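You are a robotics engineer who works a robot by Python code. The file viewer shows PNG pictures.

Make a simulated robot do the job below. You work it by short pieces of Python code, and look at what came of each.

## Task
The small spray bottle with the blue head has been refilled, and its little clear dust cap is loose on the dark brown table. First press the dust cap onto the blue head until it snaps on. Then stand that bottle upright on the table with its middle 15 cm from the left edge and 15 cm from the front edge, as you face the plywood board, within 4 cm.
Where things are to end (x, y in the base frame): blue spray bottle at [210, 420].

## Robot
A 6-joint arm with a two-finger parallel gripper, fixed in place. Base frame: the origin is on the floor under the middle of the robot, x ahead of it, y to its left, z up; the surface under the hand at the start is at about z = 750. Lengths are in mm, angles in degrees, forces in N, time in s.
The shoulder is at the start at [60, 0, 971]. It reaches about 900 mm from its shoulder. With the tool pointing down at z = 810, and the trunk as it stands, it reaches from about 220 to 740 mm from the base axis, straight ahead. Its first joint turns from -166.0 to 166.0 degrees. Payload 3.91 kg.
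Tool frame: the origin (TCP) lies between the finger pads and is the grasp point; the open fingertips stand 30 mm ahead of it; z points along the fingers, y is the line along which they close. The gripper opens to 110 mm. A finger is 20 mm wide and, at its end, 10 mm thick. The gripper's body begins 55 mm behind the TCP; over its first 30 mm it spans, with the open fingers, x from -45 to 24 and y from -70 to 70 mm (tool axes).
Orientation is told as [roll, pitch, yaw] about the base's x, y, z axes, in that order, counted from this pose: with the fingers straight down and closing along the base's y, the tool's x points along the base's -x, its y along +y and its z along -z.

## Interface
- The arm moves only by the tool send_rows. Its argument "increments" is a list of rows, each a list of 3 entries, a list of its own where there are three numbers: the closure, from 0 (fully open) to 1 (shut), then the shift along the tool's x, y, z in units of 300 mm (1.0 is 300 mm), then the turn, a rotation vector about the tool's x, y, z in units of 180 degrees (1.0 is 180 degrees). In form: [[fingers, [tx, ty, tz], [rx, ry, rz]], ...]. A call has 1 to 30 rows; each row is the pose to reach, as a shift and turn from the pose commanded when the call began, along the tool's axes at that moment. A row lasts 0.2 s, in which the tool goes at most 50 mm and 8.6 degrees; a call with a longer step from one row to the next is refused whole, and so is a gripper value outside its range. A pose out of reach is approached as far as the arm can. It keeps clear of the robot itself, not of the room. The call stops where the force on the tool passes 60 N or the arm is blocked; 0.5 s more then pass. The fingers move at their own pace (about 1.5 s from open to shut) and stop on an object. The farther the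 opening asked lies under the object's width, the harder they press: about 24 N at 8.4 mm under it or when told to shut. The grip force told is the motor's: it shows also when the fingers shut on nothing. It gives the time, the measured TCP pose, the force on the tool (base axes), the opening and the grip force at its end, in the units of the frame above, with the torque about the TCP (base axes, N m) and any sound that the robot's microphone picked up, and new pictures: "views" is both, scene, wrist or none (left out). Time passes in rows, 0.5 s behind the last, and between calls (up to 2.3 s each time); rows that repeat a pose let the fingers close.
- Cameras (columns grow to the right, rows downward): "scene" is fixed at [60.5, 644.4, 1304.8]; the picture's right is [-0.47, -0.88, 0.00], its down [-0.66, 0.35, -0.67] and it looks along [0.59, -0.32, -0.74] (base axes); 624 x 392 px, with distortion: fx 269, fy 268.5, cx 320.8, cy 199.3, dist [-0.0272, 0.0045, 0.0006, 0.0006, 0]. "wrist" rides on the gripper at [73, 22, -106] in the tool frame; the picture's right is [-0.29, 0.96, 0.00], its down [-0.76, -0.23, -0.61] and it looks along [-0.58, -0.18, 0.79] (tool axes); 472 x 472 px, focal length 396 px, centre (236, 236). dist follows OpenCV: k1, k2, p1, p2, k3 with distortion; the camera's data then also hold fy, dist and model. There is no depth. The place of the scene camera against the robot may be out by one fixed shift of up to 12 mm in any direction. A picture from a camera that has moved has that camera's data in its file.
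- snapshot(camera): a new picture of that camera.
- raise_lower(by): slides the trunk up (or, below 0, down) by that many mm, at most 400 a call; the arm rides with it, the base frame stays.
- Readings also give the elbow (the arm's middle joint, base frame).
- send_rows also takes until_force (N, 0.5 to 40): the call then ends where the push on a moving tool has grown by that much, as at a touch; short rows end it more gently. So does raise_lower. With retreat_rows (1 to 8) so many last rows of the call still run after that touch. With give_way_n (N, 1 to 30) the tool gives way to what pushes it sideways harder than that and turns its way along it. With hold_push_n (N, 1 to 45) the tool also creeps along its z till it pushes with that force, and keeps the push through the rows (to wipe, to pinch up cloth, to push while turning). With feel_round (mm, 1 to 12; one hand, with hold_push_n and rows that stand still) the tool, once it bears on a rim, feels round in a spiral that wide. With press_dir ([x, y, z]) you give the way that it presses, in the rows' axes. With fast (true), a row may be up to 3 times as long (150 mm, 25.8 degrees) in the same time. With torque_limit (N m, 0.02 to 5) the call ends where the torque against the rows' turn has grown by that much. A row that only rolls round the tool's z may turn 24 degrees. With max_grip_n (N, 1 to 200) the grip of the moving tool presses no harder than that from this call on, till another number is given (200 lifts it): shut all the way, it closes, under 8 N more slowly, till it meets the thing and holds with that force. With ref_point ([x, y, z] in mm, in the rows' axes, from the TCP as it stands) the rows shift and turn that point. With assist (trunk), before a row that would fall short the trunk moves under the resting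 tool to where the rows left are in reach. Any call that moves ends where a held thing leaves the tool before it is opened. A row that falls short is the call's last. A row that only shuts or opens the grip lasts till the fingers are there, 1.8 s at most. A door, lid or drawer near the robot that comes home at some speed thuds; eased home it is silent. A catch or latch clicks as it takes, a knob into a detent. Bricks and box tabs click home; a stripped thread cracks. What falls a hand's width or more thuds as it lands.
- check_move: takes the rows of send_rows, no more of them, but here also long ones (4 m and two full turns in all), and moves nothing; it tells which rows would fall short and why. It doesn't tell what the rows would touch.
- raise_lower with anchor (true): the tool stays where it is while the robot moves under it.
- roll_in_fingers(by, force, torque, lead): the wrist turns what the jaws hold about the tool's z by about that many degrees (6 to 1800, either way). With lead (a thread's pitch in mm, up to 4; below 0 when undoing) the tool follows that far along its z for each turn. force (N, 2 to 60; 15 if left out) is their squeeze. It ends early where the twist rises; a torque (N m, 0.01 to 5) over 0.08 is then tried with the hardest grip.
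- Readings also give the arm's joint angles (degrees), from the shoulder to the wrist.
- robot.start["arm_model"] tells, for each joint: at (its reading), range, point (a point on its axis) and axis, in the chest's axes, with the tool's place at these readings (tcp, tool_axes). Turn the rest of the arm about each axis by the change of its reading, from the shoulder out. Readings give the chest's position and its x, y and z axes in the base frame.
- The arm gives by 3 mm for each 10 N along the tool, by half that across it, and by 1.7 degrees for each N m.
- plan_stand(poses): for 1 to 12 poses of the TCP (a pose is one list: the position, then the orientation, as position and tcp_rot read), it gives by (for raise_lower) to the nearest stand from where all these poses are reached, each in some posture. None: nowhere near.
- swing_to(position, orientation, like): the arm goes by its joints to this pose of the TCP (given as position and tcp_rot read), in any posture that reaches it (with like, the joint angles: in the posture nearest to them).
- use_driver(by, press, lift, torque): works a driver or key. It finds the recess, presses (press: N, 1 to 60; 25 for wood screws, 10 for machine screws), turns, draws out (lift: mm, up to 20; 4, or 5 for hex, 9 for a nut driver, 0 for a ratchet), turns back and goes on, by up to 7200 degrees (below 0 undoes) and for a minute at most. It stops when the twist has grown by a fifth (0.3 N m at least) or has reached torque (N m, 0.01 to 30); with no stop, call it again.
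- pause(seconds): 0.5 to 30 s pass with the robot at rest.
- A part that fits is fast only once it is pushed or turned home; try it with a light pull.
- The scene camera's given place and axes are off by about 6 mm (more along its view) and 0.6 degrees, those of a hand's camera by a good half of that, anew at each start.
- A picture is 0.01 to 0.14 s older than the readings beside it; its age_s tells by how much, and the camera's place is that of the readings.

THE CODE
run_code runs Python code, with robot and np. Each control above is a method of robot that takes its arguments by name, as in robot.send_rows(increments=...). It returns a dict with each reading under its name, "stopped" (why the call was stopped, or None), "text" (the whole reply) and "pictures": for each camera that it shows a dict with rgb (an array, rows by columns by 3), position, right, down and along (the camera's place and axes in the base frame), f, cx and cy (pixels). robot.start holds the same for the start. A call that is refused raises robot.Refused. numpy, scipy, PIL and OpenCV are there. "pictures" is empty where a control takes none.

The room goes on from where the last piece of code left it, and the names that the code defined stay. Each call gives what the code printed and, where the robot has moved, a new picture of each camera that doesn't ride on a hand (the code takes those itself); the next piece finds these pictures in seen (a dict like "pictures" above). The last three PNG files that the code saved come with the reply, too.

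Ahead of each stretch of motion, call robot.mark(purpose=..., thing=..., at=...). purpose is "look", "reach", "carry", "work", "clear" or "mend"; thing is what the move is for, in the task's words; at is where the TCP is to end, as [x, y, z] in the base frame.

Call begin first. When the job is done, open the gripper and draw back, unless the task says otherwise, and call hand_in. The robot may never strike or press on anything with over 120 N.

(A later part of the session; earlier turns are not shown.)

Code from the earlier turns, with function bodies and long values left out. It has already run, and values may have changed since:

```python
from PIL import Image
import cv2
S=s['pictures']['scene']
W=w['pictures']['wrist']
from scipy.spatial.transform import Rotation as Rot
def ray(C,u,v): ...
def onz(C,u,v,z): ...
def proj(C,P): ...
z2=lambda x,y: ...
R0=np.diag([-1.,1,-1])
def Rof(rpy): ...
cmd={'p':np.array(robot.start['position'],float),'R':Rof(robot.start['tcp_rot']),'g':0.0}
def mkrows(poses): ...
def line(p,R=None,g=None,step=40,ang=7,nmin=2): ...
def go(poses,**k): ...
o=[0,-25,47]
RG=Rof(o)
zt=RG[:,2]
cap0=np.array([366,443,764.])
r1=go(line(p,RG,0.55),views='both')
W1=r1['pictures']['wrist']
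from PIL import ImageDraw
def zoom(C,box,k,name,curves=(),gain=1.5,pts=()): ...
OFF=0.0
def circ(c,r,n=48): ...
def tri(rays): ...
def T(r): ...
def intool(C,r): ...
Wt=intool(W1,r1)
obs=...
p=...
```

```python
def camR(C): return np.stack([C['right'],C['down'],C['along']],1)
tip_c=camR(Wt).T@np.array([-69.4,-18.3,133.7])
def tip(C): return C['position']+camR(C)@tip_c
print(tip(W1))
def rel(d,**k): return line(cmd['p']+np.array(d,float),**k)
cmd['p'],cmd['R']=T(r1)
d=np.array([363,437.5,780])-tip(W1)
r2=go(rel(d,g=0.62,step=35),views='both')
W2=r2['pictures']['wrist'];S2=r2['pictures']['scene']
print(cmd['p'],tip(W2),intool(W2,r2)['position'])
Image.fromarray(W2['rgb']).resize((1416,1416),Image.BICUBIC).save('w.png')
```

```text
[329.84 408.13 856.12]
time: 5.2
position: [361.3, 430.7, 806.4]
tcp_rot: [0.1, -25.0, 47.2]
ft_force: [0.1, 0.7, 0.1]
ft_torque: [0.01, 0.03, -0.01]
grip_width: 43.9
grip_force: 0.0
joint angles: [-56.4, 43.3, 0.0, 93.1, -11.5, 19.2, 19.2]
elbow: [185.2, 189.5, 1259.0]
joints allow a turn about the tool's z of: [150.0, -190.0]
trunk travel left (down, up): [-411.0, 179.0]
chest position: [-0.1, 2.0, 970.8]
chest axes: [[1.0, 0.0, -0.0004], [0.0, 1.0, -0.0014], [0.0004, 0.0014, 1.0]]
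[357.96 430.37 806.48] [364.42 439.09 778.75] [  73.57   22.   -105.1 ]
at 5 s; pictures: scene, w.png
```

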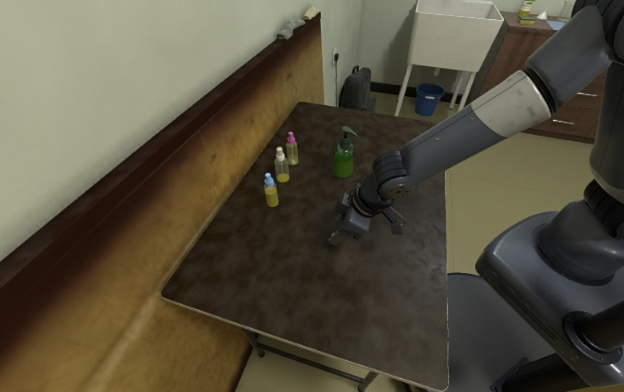

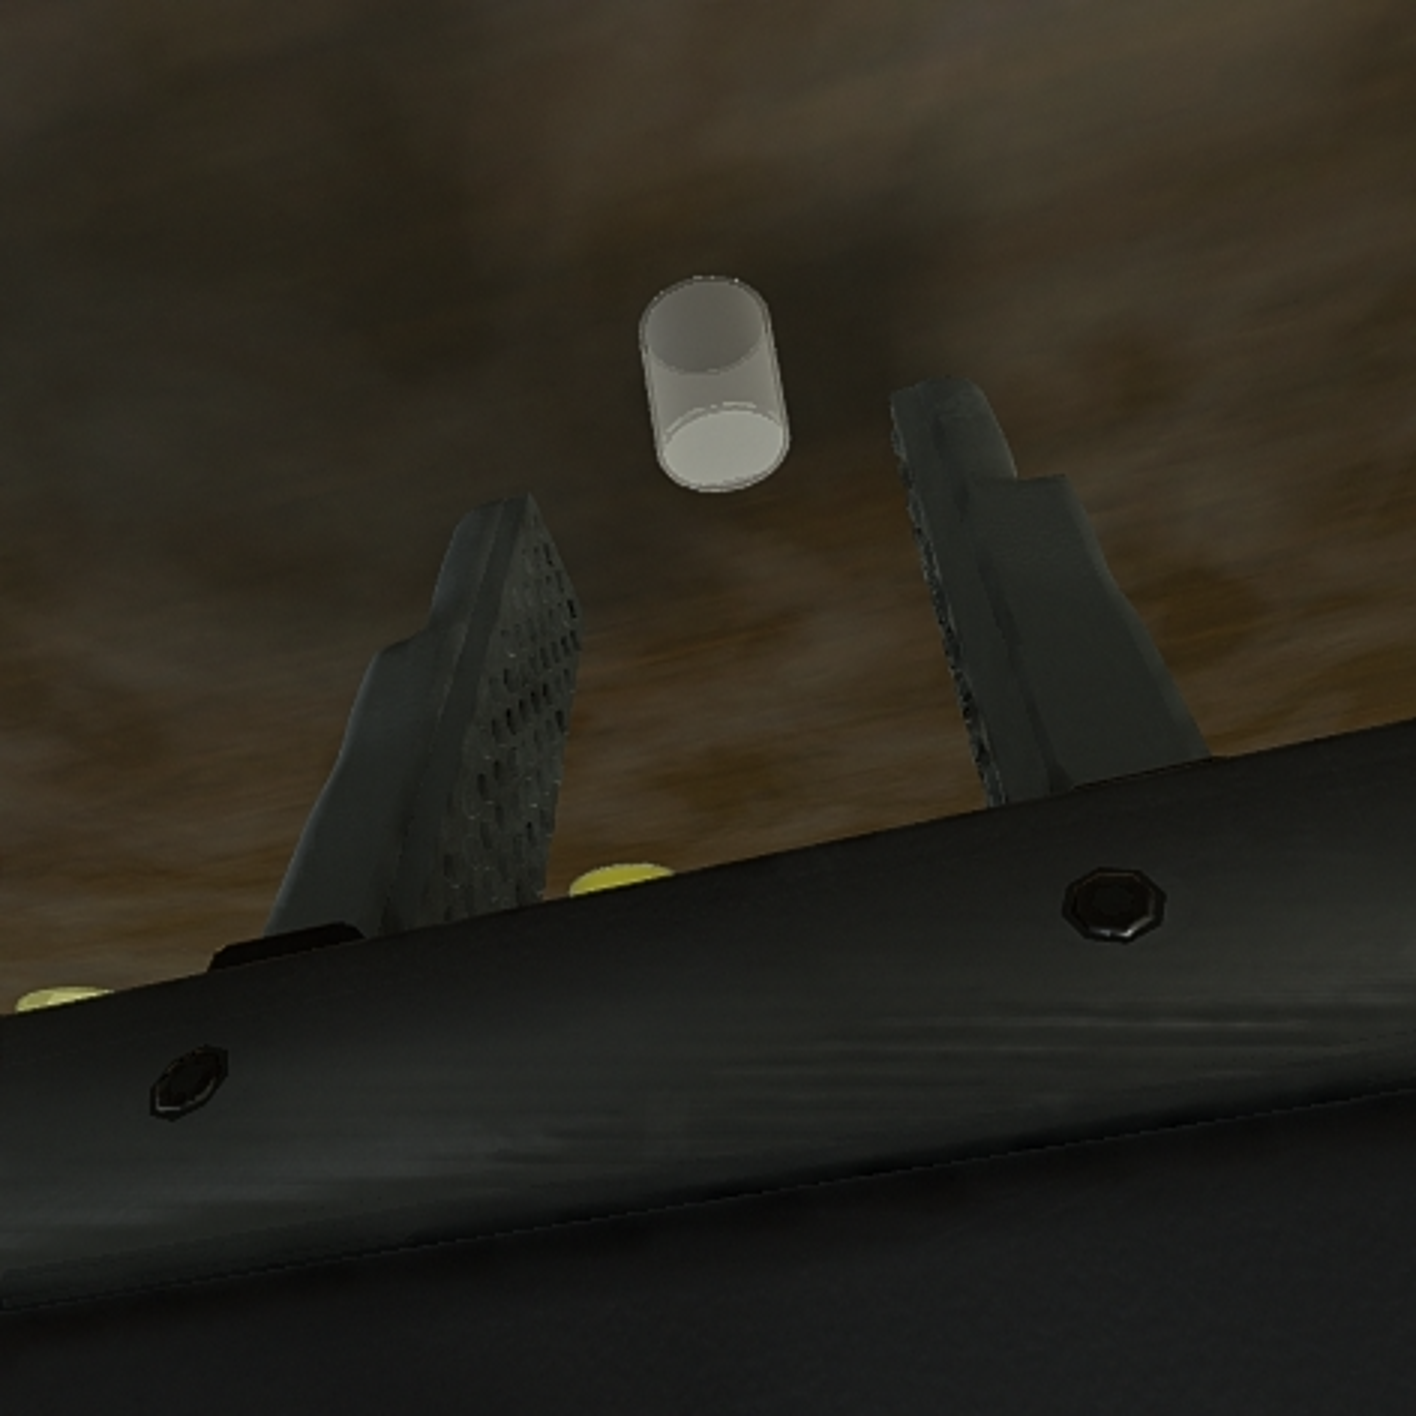

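```python
from scipy.optimize import least_squares
from scipy.ndimage import map_coordinates,gaussian_filter
def outline(C,c,rmax,n=72,frac=0.4):
    g=gaussian_filter(C['rgb'].astype(float).mean(2),0.6);pts=[]
    for t in np.linspace(0,2*np.pi,n,endpoint=False):
        rr=np.arange(0,rmax,0.1);v=map_coordinates(g,[c[1]-.5+rr*np.sin(t),c[0]-.5+rr*np.cos(t)],order=1)
        bg=np.median(v[-30:]);i=np.where(v>bg+22)[0].max();bg=v[min(i+25,len(v)-5):i+50].mean();fg=v[i-25:i-12].mean()
        i=np.where(v>bg+frac*(fg-bg))[0].max();pts.append([c[0]+rr[i]*np.cos(t),c[1]+rr[i]*np.sin(t)])
    return np.array(pts)
from scipy.spatial import ConvexHull
def hd(C,P,pts):
    h=ConvexHull(proj(C,P)).equations;return (pts@h[:,:2].T+h[:,2]).max(1)
def cyl(q): return np.vstack([circ(q[:3],q[3],90),circ([q[0],q[1],q[2]+q[4]],q[3],90)])
o1=outline(W1,(233,87.7),34);o2=outline(W2,(238,128),46)
f=least_squares(lambda q:np.r_[hd(W1,cyl(q),o1),hd(W2,cyl(q),o2)],[364,439,747,9,23]);q=f.x;print(q,np.std(f.fun))
for z in (742,745,748,751):
    print([least_squares(lambda a:hd(C,cyl([a[0],a[1],z,a[2],a[3]]),o),[364,439,9,23]).x for C,o in((W1,o1),(W2,o2))],z)
zoom(W2,(195,85,281,171),12,'a.png',[cyl(q)])
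print(tip(W2))
# table plane by texture
def topview(C,z,xs,ys):
    X,Y=np.meshgrid(xs,ys);u=proj(C,np.stack([X.ravel(),Y.ravel(),X.ravel()*0+z],1))
    im=np.stack([map_coordinates(C['rgb'][...,k].astype(float),[u[:,1]-.5,u[:,0]-.5],order=1,cval=np.nan) for k in range(3)],1)
    return im.reshape(*X.shape,3),u.reshape(*X.shape,2)
xs=np.arange(250,600,1.);ys=np.arange(300,600,1.)
a,_=topview(W1,747,xs,ys);b,_=topview(W2,747,xs,ys)
Image.fromarray(np.clip(np.nan_to_num(np.hstack([a,b]))*3,0,255).astype('uint8')).resize((1400,600)).save('b.png')
```

```text
[367.47 442.33 741.83   9.29  22.26] 1.0791333344036942
[array([368.  , 441.62,   9.19,  21.76]), array([367.03, 442.5 ,   9.31,  22.42])] 742
[array([366.07, 440.05,   9.06,  21.44]), array([364.77, 440.67,   9.1 ,  21.9 ])] 745
[array([364.15, 438.48,   8.93,  21.13]), array([362.5 , 438.84,   8.88,  21.37])] 748
[array([362.23, 436.9 ,   8.79,  20.81]), array([360.23, 437.01,   8.66,  20.85])] 751
[364.42 439.09 778.75]
at 5 s; pictures: a.png, b.png
```

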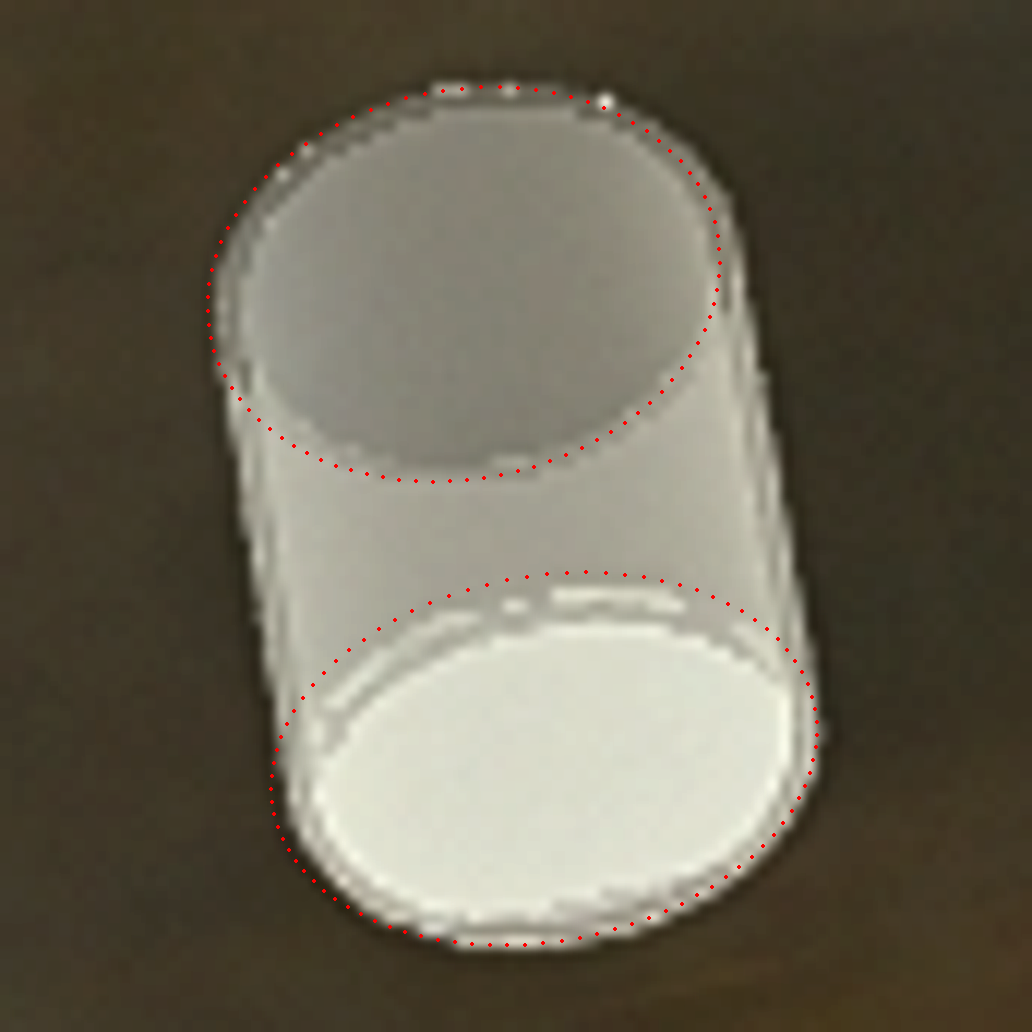

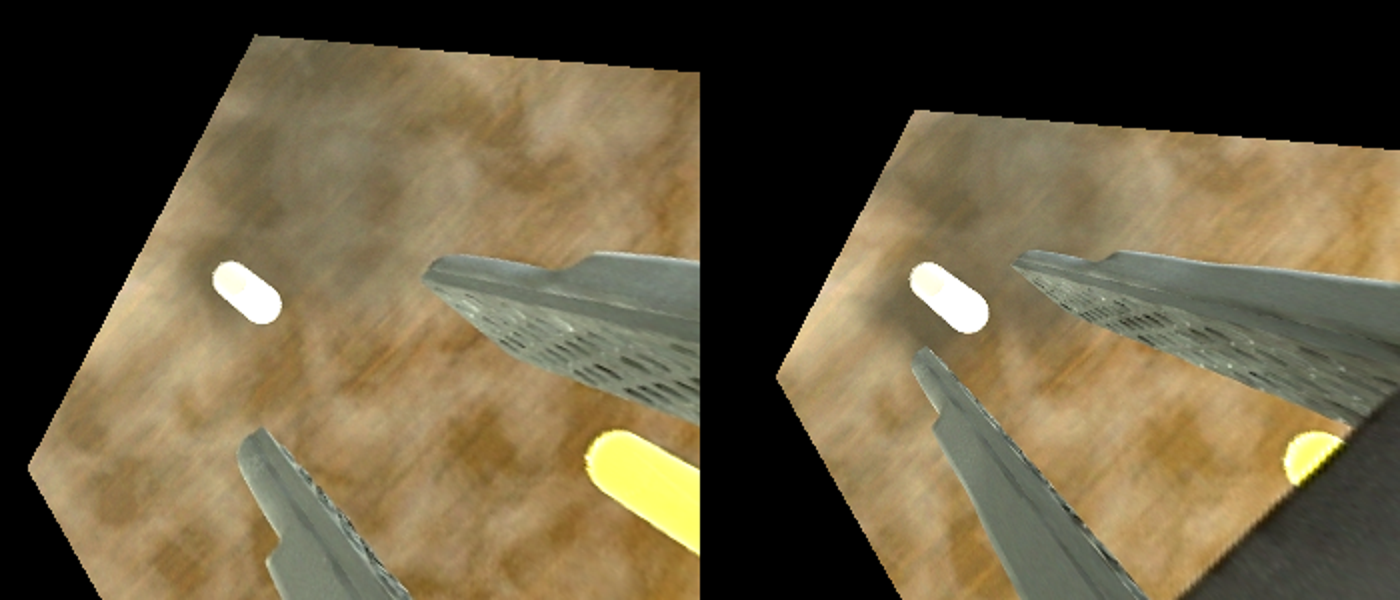

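```python
def pert(C,x):
    D=dict(C);R=Rot.from_rotvec(np.radians(x[3:6])).as_matrix();D['position']=C['position']+x[:3]
    for k in('right','down','along'):D[k]=R@C[k]
    return D
def hp(a):
    g=np.nan_to_num(a.mean(2),nan=45);return (gaussian_filter(g,1)-gaussian_filter(g,8)).astype('float32')
def msk(u,polys):
    m=np.full((472,472),255,'uint8')
    for p in polys: cv2.fillPoly(m,[(np.array(p)/3).astype('int32')],0)
    return map_coordinates(m,[u[...,1],u[...,0]],order=0,cval=0)>0
m1=[[(0,800),(230,800),(430,490),(520,490),(580,620),(580,690),(700,690),(720,830),(980,780),(900,360),(1020,360),(1120,460),(1270,710),(1416,680),(1416,1416),(0,1416)],[(635,175),(760,175),(760,350),(635,350)]]
m2=[[(0,970),(230,910),(450,490),(540,480),(600,610),(570,850),(960,790),(875,365),(990,365),(1080,470),(1220,730),(1416,690),(1416,1416),(0,1416)],[(625,260),(800,260),(800,505),(625,505)]]
xs=np.arange(280,560,.5);ys=np.arange(340,600,.5)
a,ua=topview(W1,746,xs,ys);b,ub=topview(W2,746,xs,ys);M=msk(ua,m1)&msk(ub,m2);A=hp(a);B=hp(b)
P1=[];P2=[]
for i in range(32,len(ys)-32,12):
  for j in range(32,len(xs)-32,12):
    if M[i-28:i+29,j-28:j+29].all():
        c=cv2.matchTemplate(B[i-32:i+33,j-32:j+33],A[i-20:i+21,j-20:j+21],cv2.TM_CCOEFF_NORMED);y,x=np.unravel_index(c.argmax(),c.shape)
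        if c.max()>0.75 and 0<x<24 and 0<y<24:
            dx=(c[y,x-1]-c[y,x+1])/(2*(c[y,x-1]+c[y,x+1]-2*c[y,x]));dy=(c[y-1,x]-c[y+1,x])/(2*(c[y-1,x]+c[y+1,x]-2*c[y,x]))
            P1.append([xs[j],ys[i],746]);P2.append([xs[j]+(x+dx-12)/2,ys[i]+(y+dy-12)/2,746])
P1=np.array(P1);U2=proj(W2,np.array(P2));print(len(P1))
f=least_squares(lambda x:(proj(pert(W2,x),P1)-U2).ravel(),np.zeros(6),loss='soft_l1',f_scale=.4);print(f.x,np.std(f.fun))
W2p=pert(W2,f.x);mv=tip(W2p)-tip(W1);print(mv,np.linalg.norm(mv),'cmd',d,np.linalg.norm(d),'cam',tip(W2)-tip(W1),'tcp',T(r2)[0]-T(r1)[0])
am=robot.start['arm_model']
def fk(r):
    p=np.array(am['tcp']);R=np.array(am['tool_axes']).T
    for i in range(6,-1,-1):
        Q=Rot.from_rotvec(np.array(am['axis'][i])*np.radians(r['joint angles'][i]-am['at'][i])).as_matrix();c=np.array(am['point'][i]);p=c+Q@(p-c);R=Q@R
    return p+[0,0,971],Rot.from_matrix(R@R0).as_euler('xyz',degrees=True)
print(fk(r1),fk(r2),fk(r2)[0]-fk(r1)[0])
for i in range(3):
    w=robot.snapshot(camera='wrist');print(w.get('position'),w['pictures']['wrist']['position'])
```

```text
298
[ 1.65 -0.42 -0.09 -0.12 -0.02  0.11] 0.268799330883273
[ 36.13  30.53 -77.58] 90.8617124361641 cmd [ 33.16  29.37 -76.12] 88.0734063571582 cam [ 34.58  30.97 -77.37] tcp [ 36.5  29.7 -76.2]
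(array([325.47, 398.88, 883.74]), array([  0.15, -24.9 ,  47.11])) (array([360.54, 427.93, 807.32]), array([  0.11, -25.08,  47.23])) [ 35.08  29.06 -76.42]
None [269.8 364.  870.6]
None [269.8 364.  870.6]
None [269.8 364.  870.6]
at 5 s; pictures: none, as the robot has not moved
```

```python
cmd['p']=T(r2)[0];cmd['R']=Rof([0.05,-25,47.2])
r3=go(rel([-1.1,0.4,-22.7],g=0.70,nmin=5),views='both',until_force=5)
W3=r3['pictures']['wrist']
print(tip(W3))
zoom(W3,(150,80,330,260),7,'a.png')
```

```text
time: 6.6
position: [358.0, 429.7, 784.1]
tcp_rot: [0.0, -24.8, 47.2]
ft_force: [0.5, -0.4, -0.5]
ft_torque: [-0.02, 0.02, 0.02]
grip_width: 32.6
grip_force: 0.0
joint angles: [-56.7, 46.1, 0.0, 93.3, -14.0, 16.5, 22.1]
elbow: [191.2, 203.4, 1246.1]
joints allow a turn about the tool's z of: [150.0, -190.0]
trunk travel left (down, up): [-411.0, 179.0]
chest position: [-0.1, 2.0, 970.7]
chest axes: [[1.0, 0.0, -0.0004], [0.0, 1.0, -0.0015], [0.0004, 0.0015, 1.0]]
[361.13 437.92 756.64]
at 7 s; pictures: scene, a.png
```

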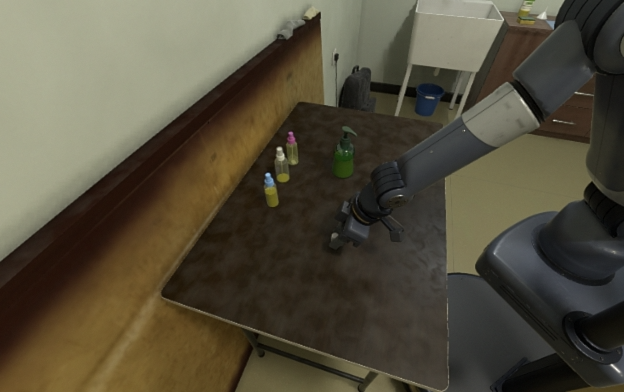

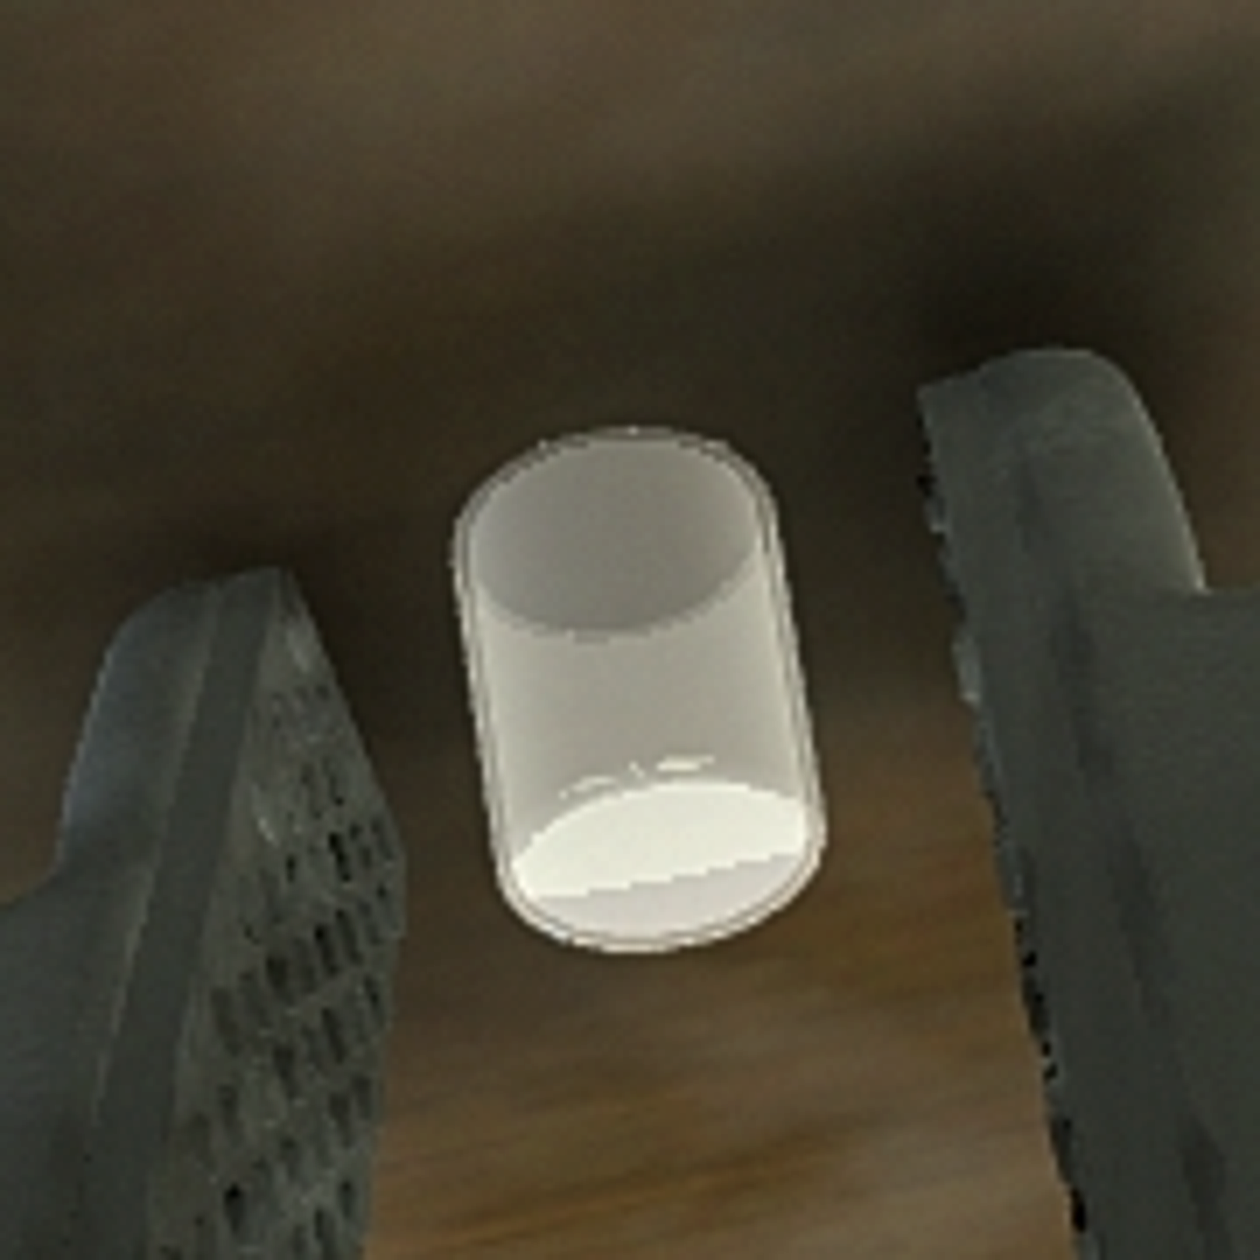

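```python
o3=outline(W3,(150+640/7,80+690/7),46)
ur=np.array([np.cos(np.radians(47.2)),np.sin(np.radians(47.2)),0]);ut=np.array([-ur[1],ur[0],0]);RT=np.stack([ur,ut,[0,0,1]])
for z in (744,746,748,750):
    f=least_squares(lambda a:hd(W3,cyl([a[0],a[1],z,a[2],a[3]]),o3),[364,439,9,23],loss='cauchy',f_scale=.5);a=f.x
    print(z,a,RT@(np.array([a[0],a[1],z])-tip(W3)),np.median(abs(f.fun)))
```

```text
744 [366.84 441.07   9.33  22.5 ] [  6.19  -2.05 -12.64] 0.2081322208436518
746 [364.94 439.59   9.15  22.07] [  3.81  -1.67 -10.64] 0.20813063324553127
748 [363.04 438.1    8.98  21.65] [ 1.43 -1.28 -8.64] 0.2081297857045712
750 [361.14 436.62   8.8   21.22] [-0.95 -0.89 -6.64] 0.20812795506250836
at 7 s; pictures: none, as the robot has not moved
```

```python
p=cmd['p']+1.5*ur-1.2*ut+[0,0,-0.5];R=cmd['R']
r4=go([(p,R,0.76),(p,R,0.81),(p,R,0.86),(p,R,1.0),(p,R,1.0)],views='both')
W4=r4['pictures']['wrist']
print(tip(W4))
zoom(W4,(150,80,330,260),7,'a.png')
```

```text
time: 8.5
position: [360.8, 431.0, 783.7]
tcp_rot: [0.1, -25.0, 47.2]
ft_force: [0.3, -0.2, 0.3]
mean force: [0.1, 0.01, 0.15]
ft_torque: [0.01, 0.01, -0.03]
grip_width: 16.9
grip_force: 24.3
joint angles: [-56.6, 46.2, 0.0, 93.2, -13.9, 16.2, 21.9]
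elbow: [193.9, 201.5, 1243.8]
joints allow a turn about the tool's z of: [150.0, -190.0]
trunk travel left (down, up): [-411.0, 179.0]
chest position: [-0.1, 2.0, 970.7]
chest axes: [[1.0, 0.0, -0.0004], [0.0, 1.0, -0.0014], [0.0004, 0.0014, 1.0]]
[362.94 439.11 756.79]
at 9 s; pictures: scene, a.png
```

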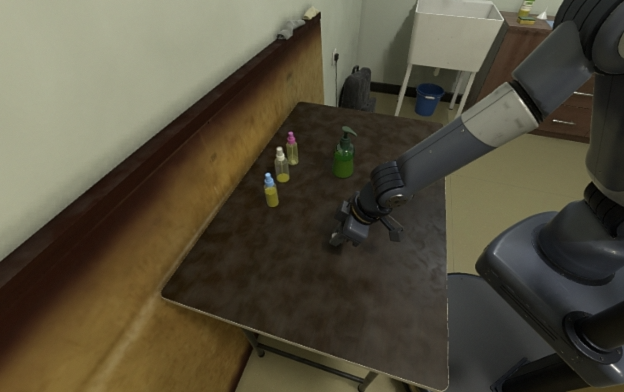

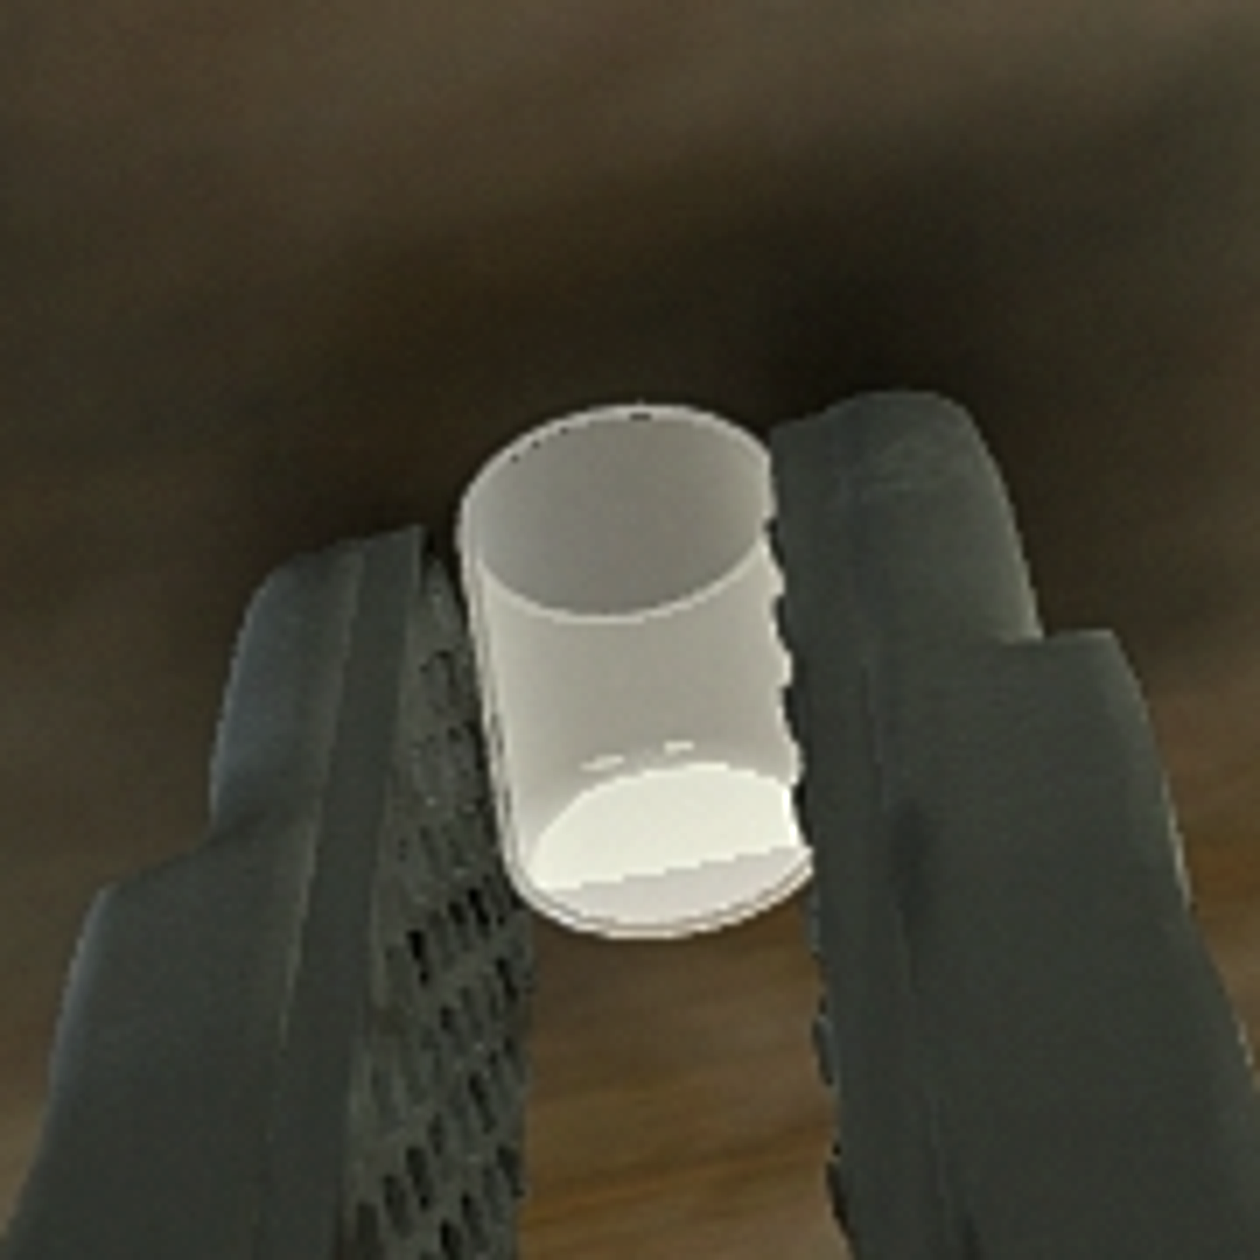

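```python
def bez(ctrl,R=None,g=None,step=35,nmin=3):
    from math import comb
    C=[cmd['p']]+[np.array(c,float) for c in ctrl];m=len(C)-1;t=np.linspace(0,1,400)[:,None]
    B=sum(comb(m,k)*t**k*(1-t)**(m-k)*C[k] for k in range(m+1));L=np.r_[0,np.cumsum(np.linalg.norm(np.diff(B,axis=0),axis=1))]
    R=cmd['R'] if R is None else R;g=cmd['g'] if g is None else g;rv=Rot.from_matrix(cmd['R'].T@R).as_rotvec()
    n=int(max(nmin,np.ceil(L[-1]*1.571/step)));out=[]
    for i in range(1,n+1):
        s=(1-np.cos(np.pi*i/n))/2
        out.append((np.array([np.interp(s*L[-1],L,B[:,k]) for k in range(3)]),cmd['R']@Rot.from_rotvec(rv*s).as_matrix(),cmd['g']+(g-cmd['g'])*i/n))
    return out
o4=outline(W4,(150+640/7,80+670/7),47)
o4=o4[(o4[:,0]<150+750/7)&((o4[:,1]<80+540/7)|(o4[:,1]>80+890/7))]
f=least_squares(lambda a:hd(W4,cyl([a[0],a[1],748,8.98,21.65]),o4),[364,439],loss='cauchy',f_scale=.5);print(f.x,np.median(abs(f.fun)))
rim4=np.r_[f.x,748];rim_c=camR(W4).T@(rim4-W4['position'])
def rim(C): return C['position']+camR(C)@rim_c
pg=cmd['p'].copy()
u38=np.array([np.cos(np.radians(38)),np.sin(np.radians(38)),0])
bot=np.array([554,528,0.])
A=pg+(bot-55*u38+[0,0,882]-rim4)
robot.mark(purpose='carry',thing='clear dust cap',at=list(map(float,pg+bot+[0,0,860]-rim4)))
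r5=go(bez([pg+[0,0,125],A]),views='both')
W5=r5['pictures']['wrist'];S5=r5['pictures']['scene'];p5=cmd['p'].copy()
print(rim(W5),rim4+p5-pg)
Image.fromarray(W5['rgb']).resize((1416,1416),Image.BICUBIC).save('w.png')
zoom(S5,(245,140,325,220),14,'b.png')
```

```text
[363.3  438.73] 0.17405816394870044
time: 11.2
position: [508.7, 485.4, 916.3]
tcp_rot: [0.1, -25.0, 47.2]
ft_force: [0.0, 0.4, -0.2]
ft_torque: [0.02, 0.0, -0.02]
grip_width: 16.6
grip_force: 23.5
joint angles: [-47.2, 50.1, 0.0, 56.5, 0.1, 48.3, -0.1]
elbow: [235.2, 191.7, 1225.8]
joints allow a turn about the tool's z of: [170.0, -170.0]
trunk travel left (down, up): [-411.0, 179.0]
chest position: [0.1, 2.0, 970.8]
chest axes: [[1.0, 0.0, -0.0007], [0.0, 1.0, -0.0015], [0.0007, 0.0015, 1.0]]
[512.56 493.53 879.92] [510.66 494.14 882.  ]
at 11 s; pictures: scene, w.png, b.png
```

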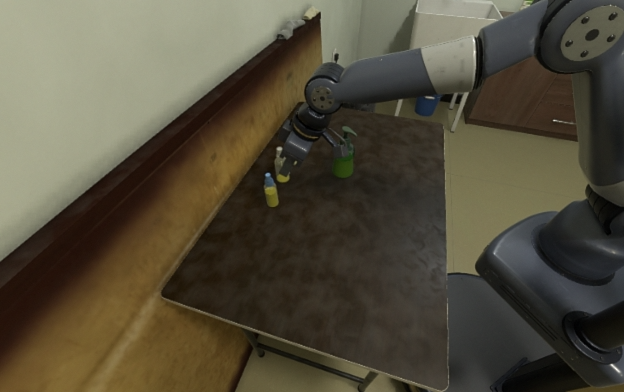

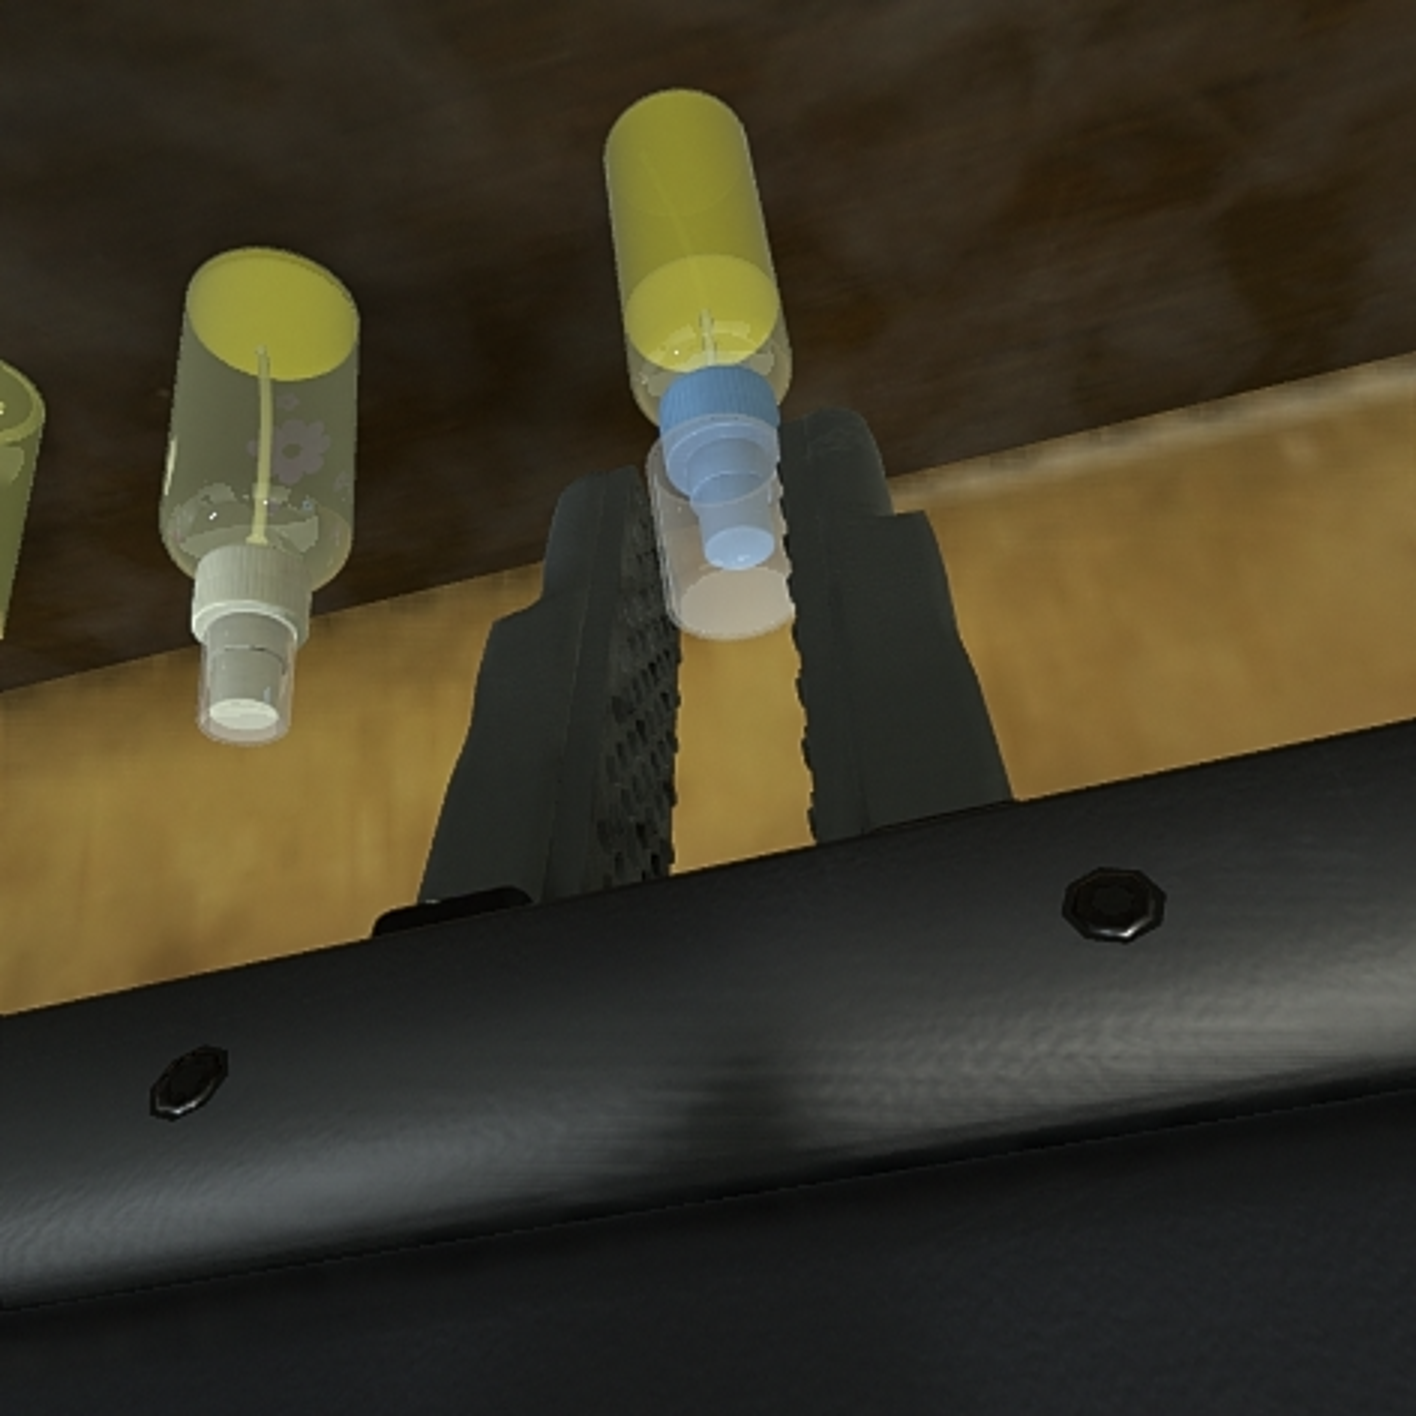

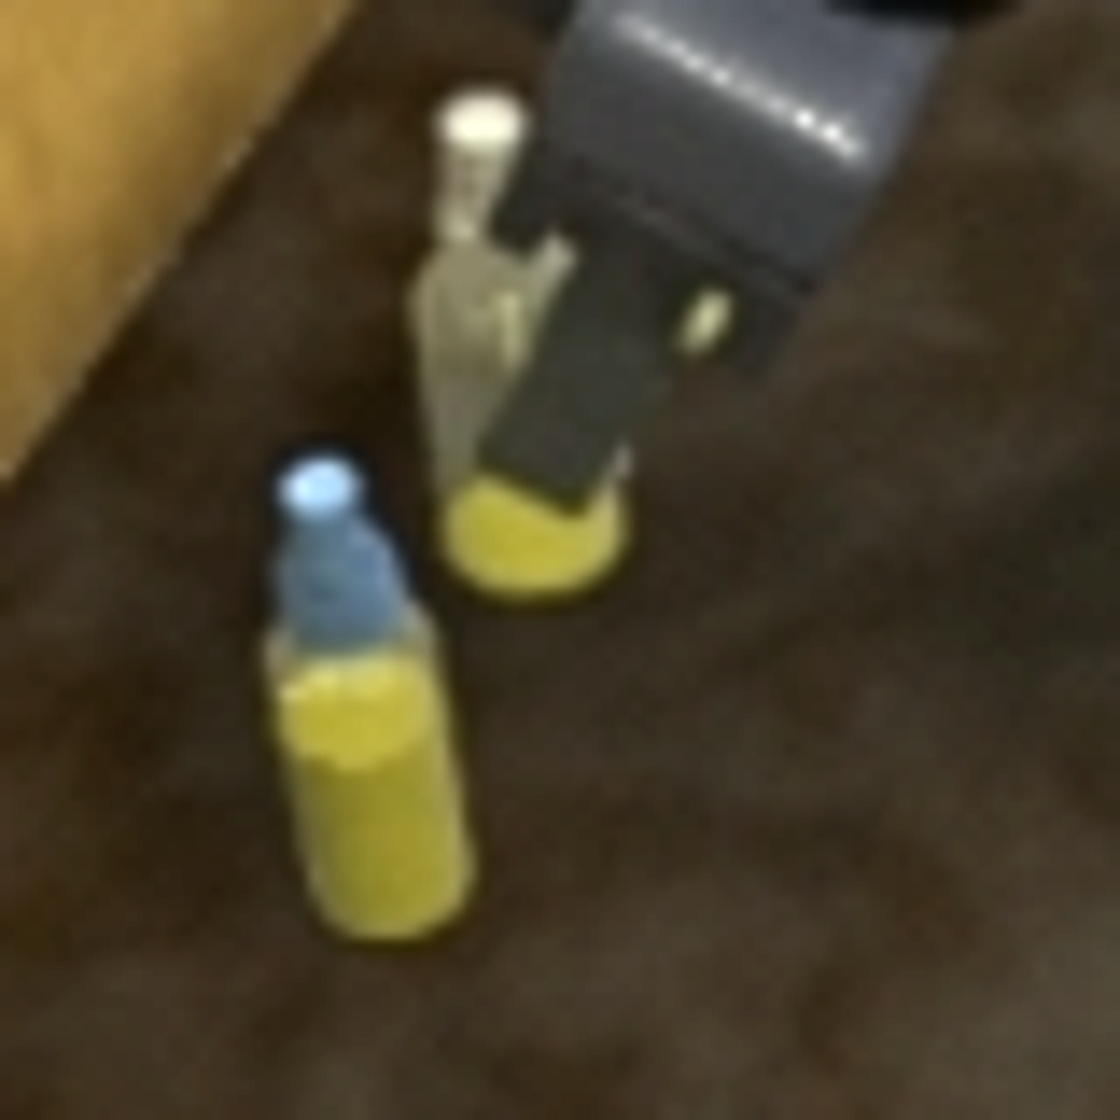

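```python
o5=outline(W5,(228,62),50)
o5=o5[o5[:,1]<90]
for z in (746,748,750):
    f=least_squares(lambda a:hd(W5,cyl([a[0],a[1],z,a[2],60]),o5),[554,528,16],loss='cauchy',f_scale=.5);a=f.x
    p,dd=ray(W5,739/3,548/3);t=(a[:2]-p[:2])@dd[:2]/(dd[:2]@dd[:2])
    print(z,a,np.median(abs(f.fun)),p+t*dd)
    if z==748: b5=a;h5=p+t*dd
print(tri([ray(W5,739/3,548/3),ray(S5,245+320/14,140+488/14)]))
zoom(W5,(190,110,295,220),12,'a.png',[circ(rim(W5),8.98,24),circ(rim(W5)+[0,0,21.65],8.98,24)])
zoom(W5,(175,20,295,150),10,'b.png',[circ([b5[0],b5[1],748],b5[2])])
zoom(W5,(40,160,130,260),12,'c.png')
```

```text
Traceback (most recent call last):
  File "code15", line 2, in <module>
    o5=outline(W5,(228,62),50)
  File "code9", line 8, in outline
    bg=np.median(v[-30:]);i=np.where(v>bg+22)[0].max();bg=v[min(i+25,len(v)-5):i+50].mean();fg=v[i-25:i-12].mean()
                            ~~~~~~~~~~~~~~~~~~~~~~~~^^
ValueError: zero-size array to reduction operation maximum which has no identity
at 11 s; pictures: none, as the robot has not moved
```

```python
def outline(C,c,rmax,n=72,frac=0.4,th=18):
    g=gaussian_filter(C['rgb'].astype(float).mean(2),0.6);pts=[]
    for t in np.linspace(0,2*np.pi,n,endpoint=False):
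      try:
        rr=np.arange(0,rmax,0.1);v=map_coordinates(g,[c[1]-.5+rr*np.sin(t),c[0]-.5+rr*np.cos(t)],order=1,mode='nearest')
        bg=np.median(v[-30:]);i=np.where(v>bg+th)[0].max();bg=v[min(i+25,len(v)-5):i+50].mean();fg=v[i-25:i-12].mean()
        i=np.where(v>bg+frac*(fg-bg))[0].max();pts.append([c[0]+rr[i]*np.cos(t),c[1]+rr[i]*np.sin(t)])
      except ValueError: pass
    return np.array(pts)
o5=outline(W5,(228,62),50)
o5=o5[o5[:,1]<90]
for z in (746,748,750):
    f=least_squares(lambda a:hd(W5,cyl([a[0],a[1],z,a[2],60]),o5),[554,528,16],loss='soft_l1',f_scale=.5);a=f.x
    p,dd=ray(W5,739/3,548/3);t=(a[:2]-p[:2])@dd[:2]/(dd[:2]@dd[:2])
    print(z,a,np.median(abs(f.fun)),p+t*dd)
    if z==748: b5=a;h5=p+t*dd
print(tri([ray(W5,739/3,548/3),ray(S5,245+320/14,140+488/14)]))
zoom(W5,(190,110,295,220),12,'a.png',[circ(rim(W5),8.98,24),circ(rim(W5)+[0,0,21.65],8.98,24)])
zoom(W5,(175,20,295,150),10,'b.png',[circ([b5[0],b5[1],748],b5[2])])
zoom(W5,(40,160,130,260),12,'c.png')
```

```text
746 [554.48 529.62  16.3 ] 0.08712178909544832 [554.89 529.11 854.36]
748 [553.31 528.68  16.16] 0.08712178487209599 [553.72 528.17 855.43]
750 [552.15 527.73  16.02] 0.08712178918773361 [552.56 527.23 856.51]
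(array([553.63, 528.89, 853.52]), [1.47, 1.47])
at 11 s; pictures: a.png, b.png, c.png
```

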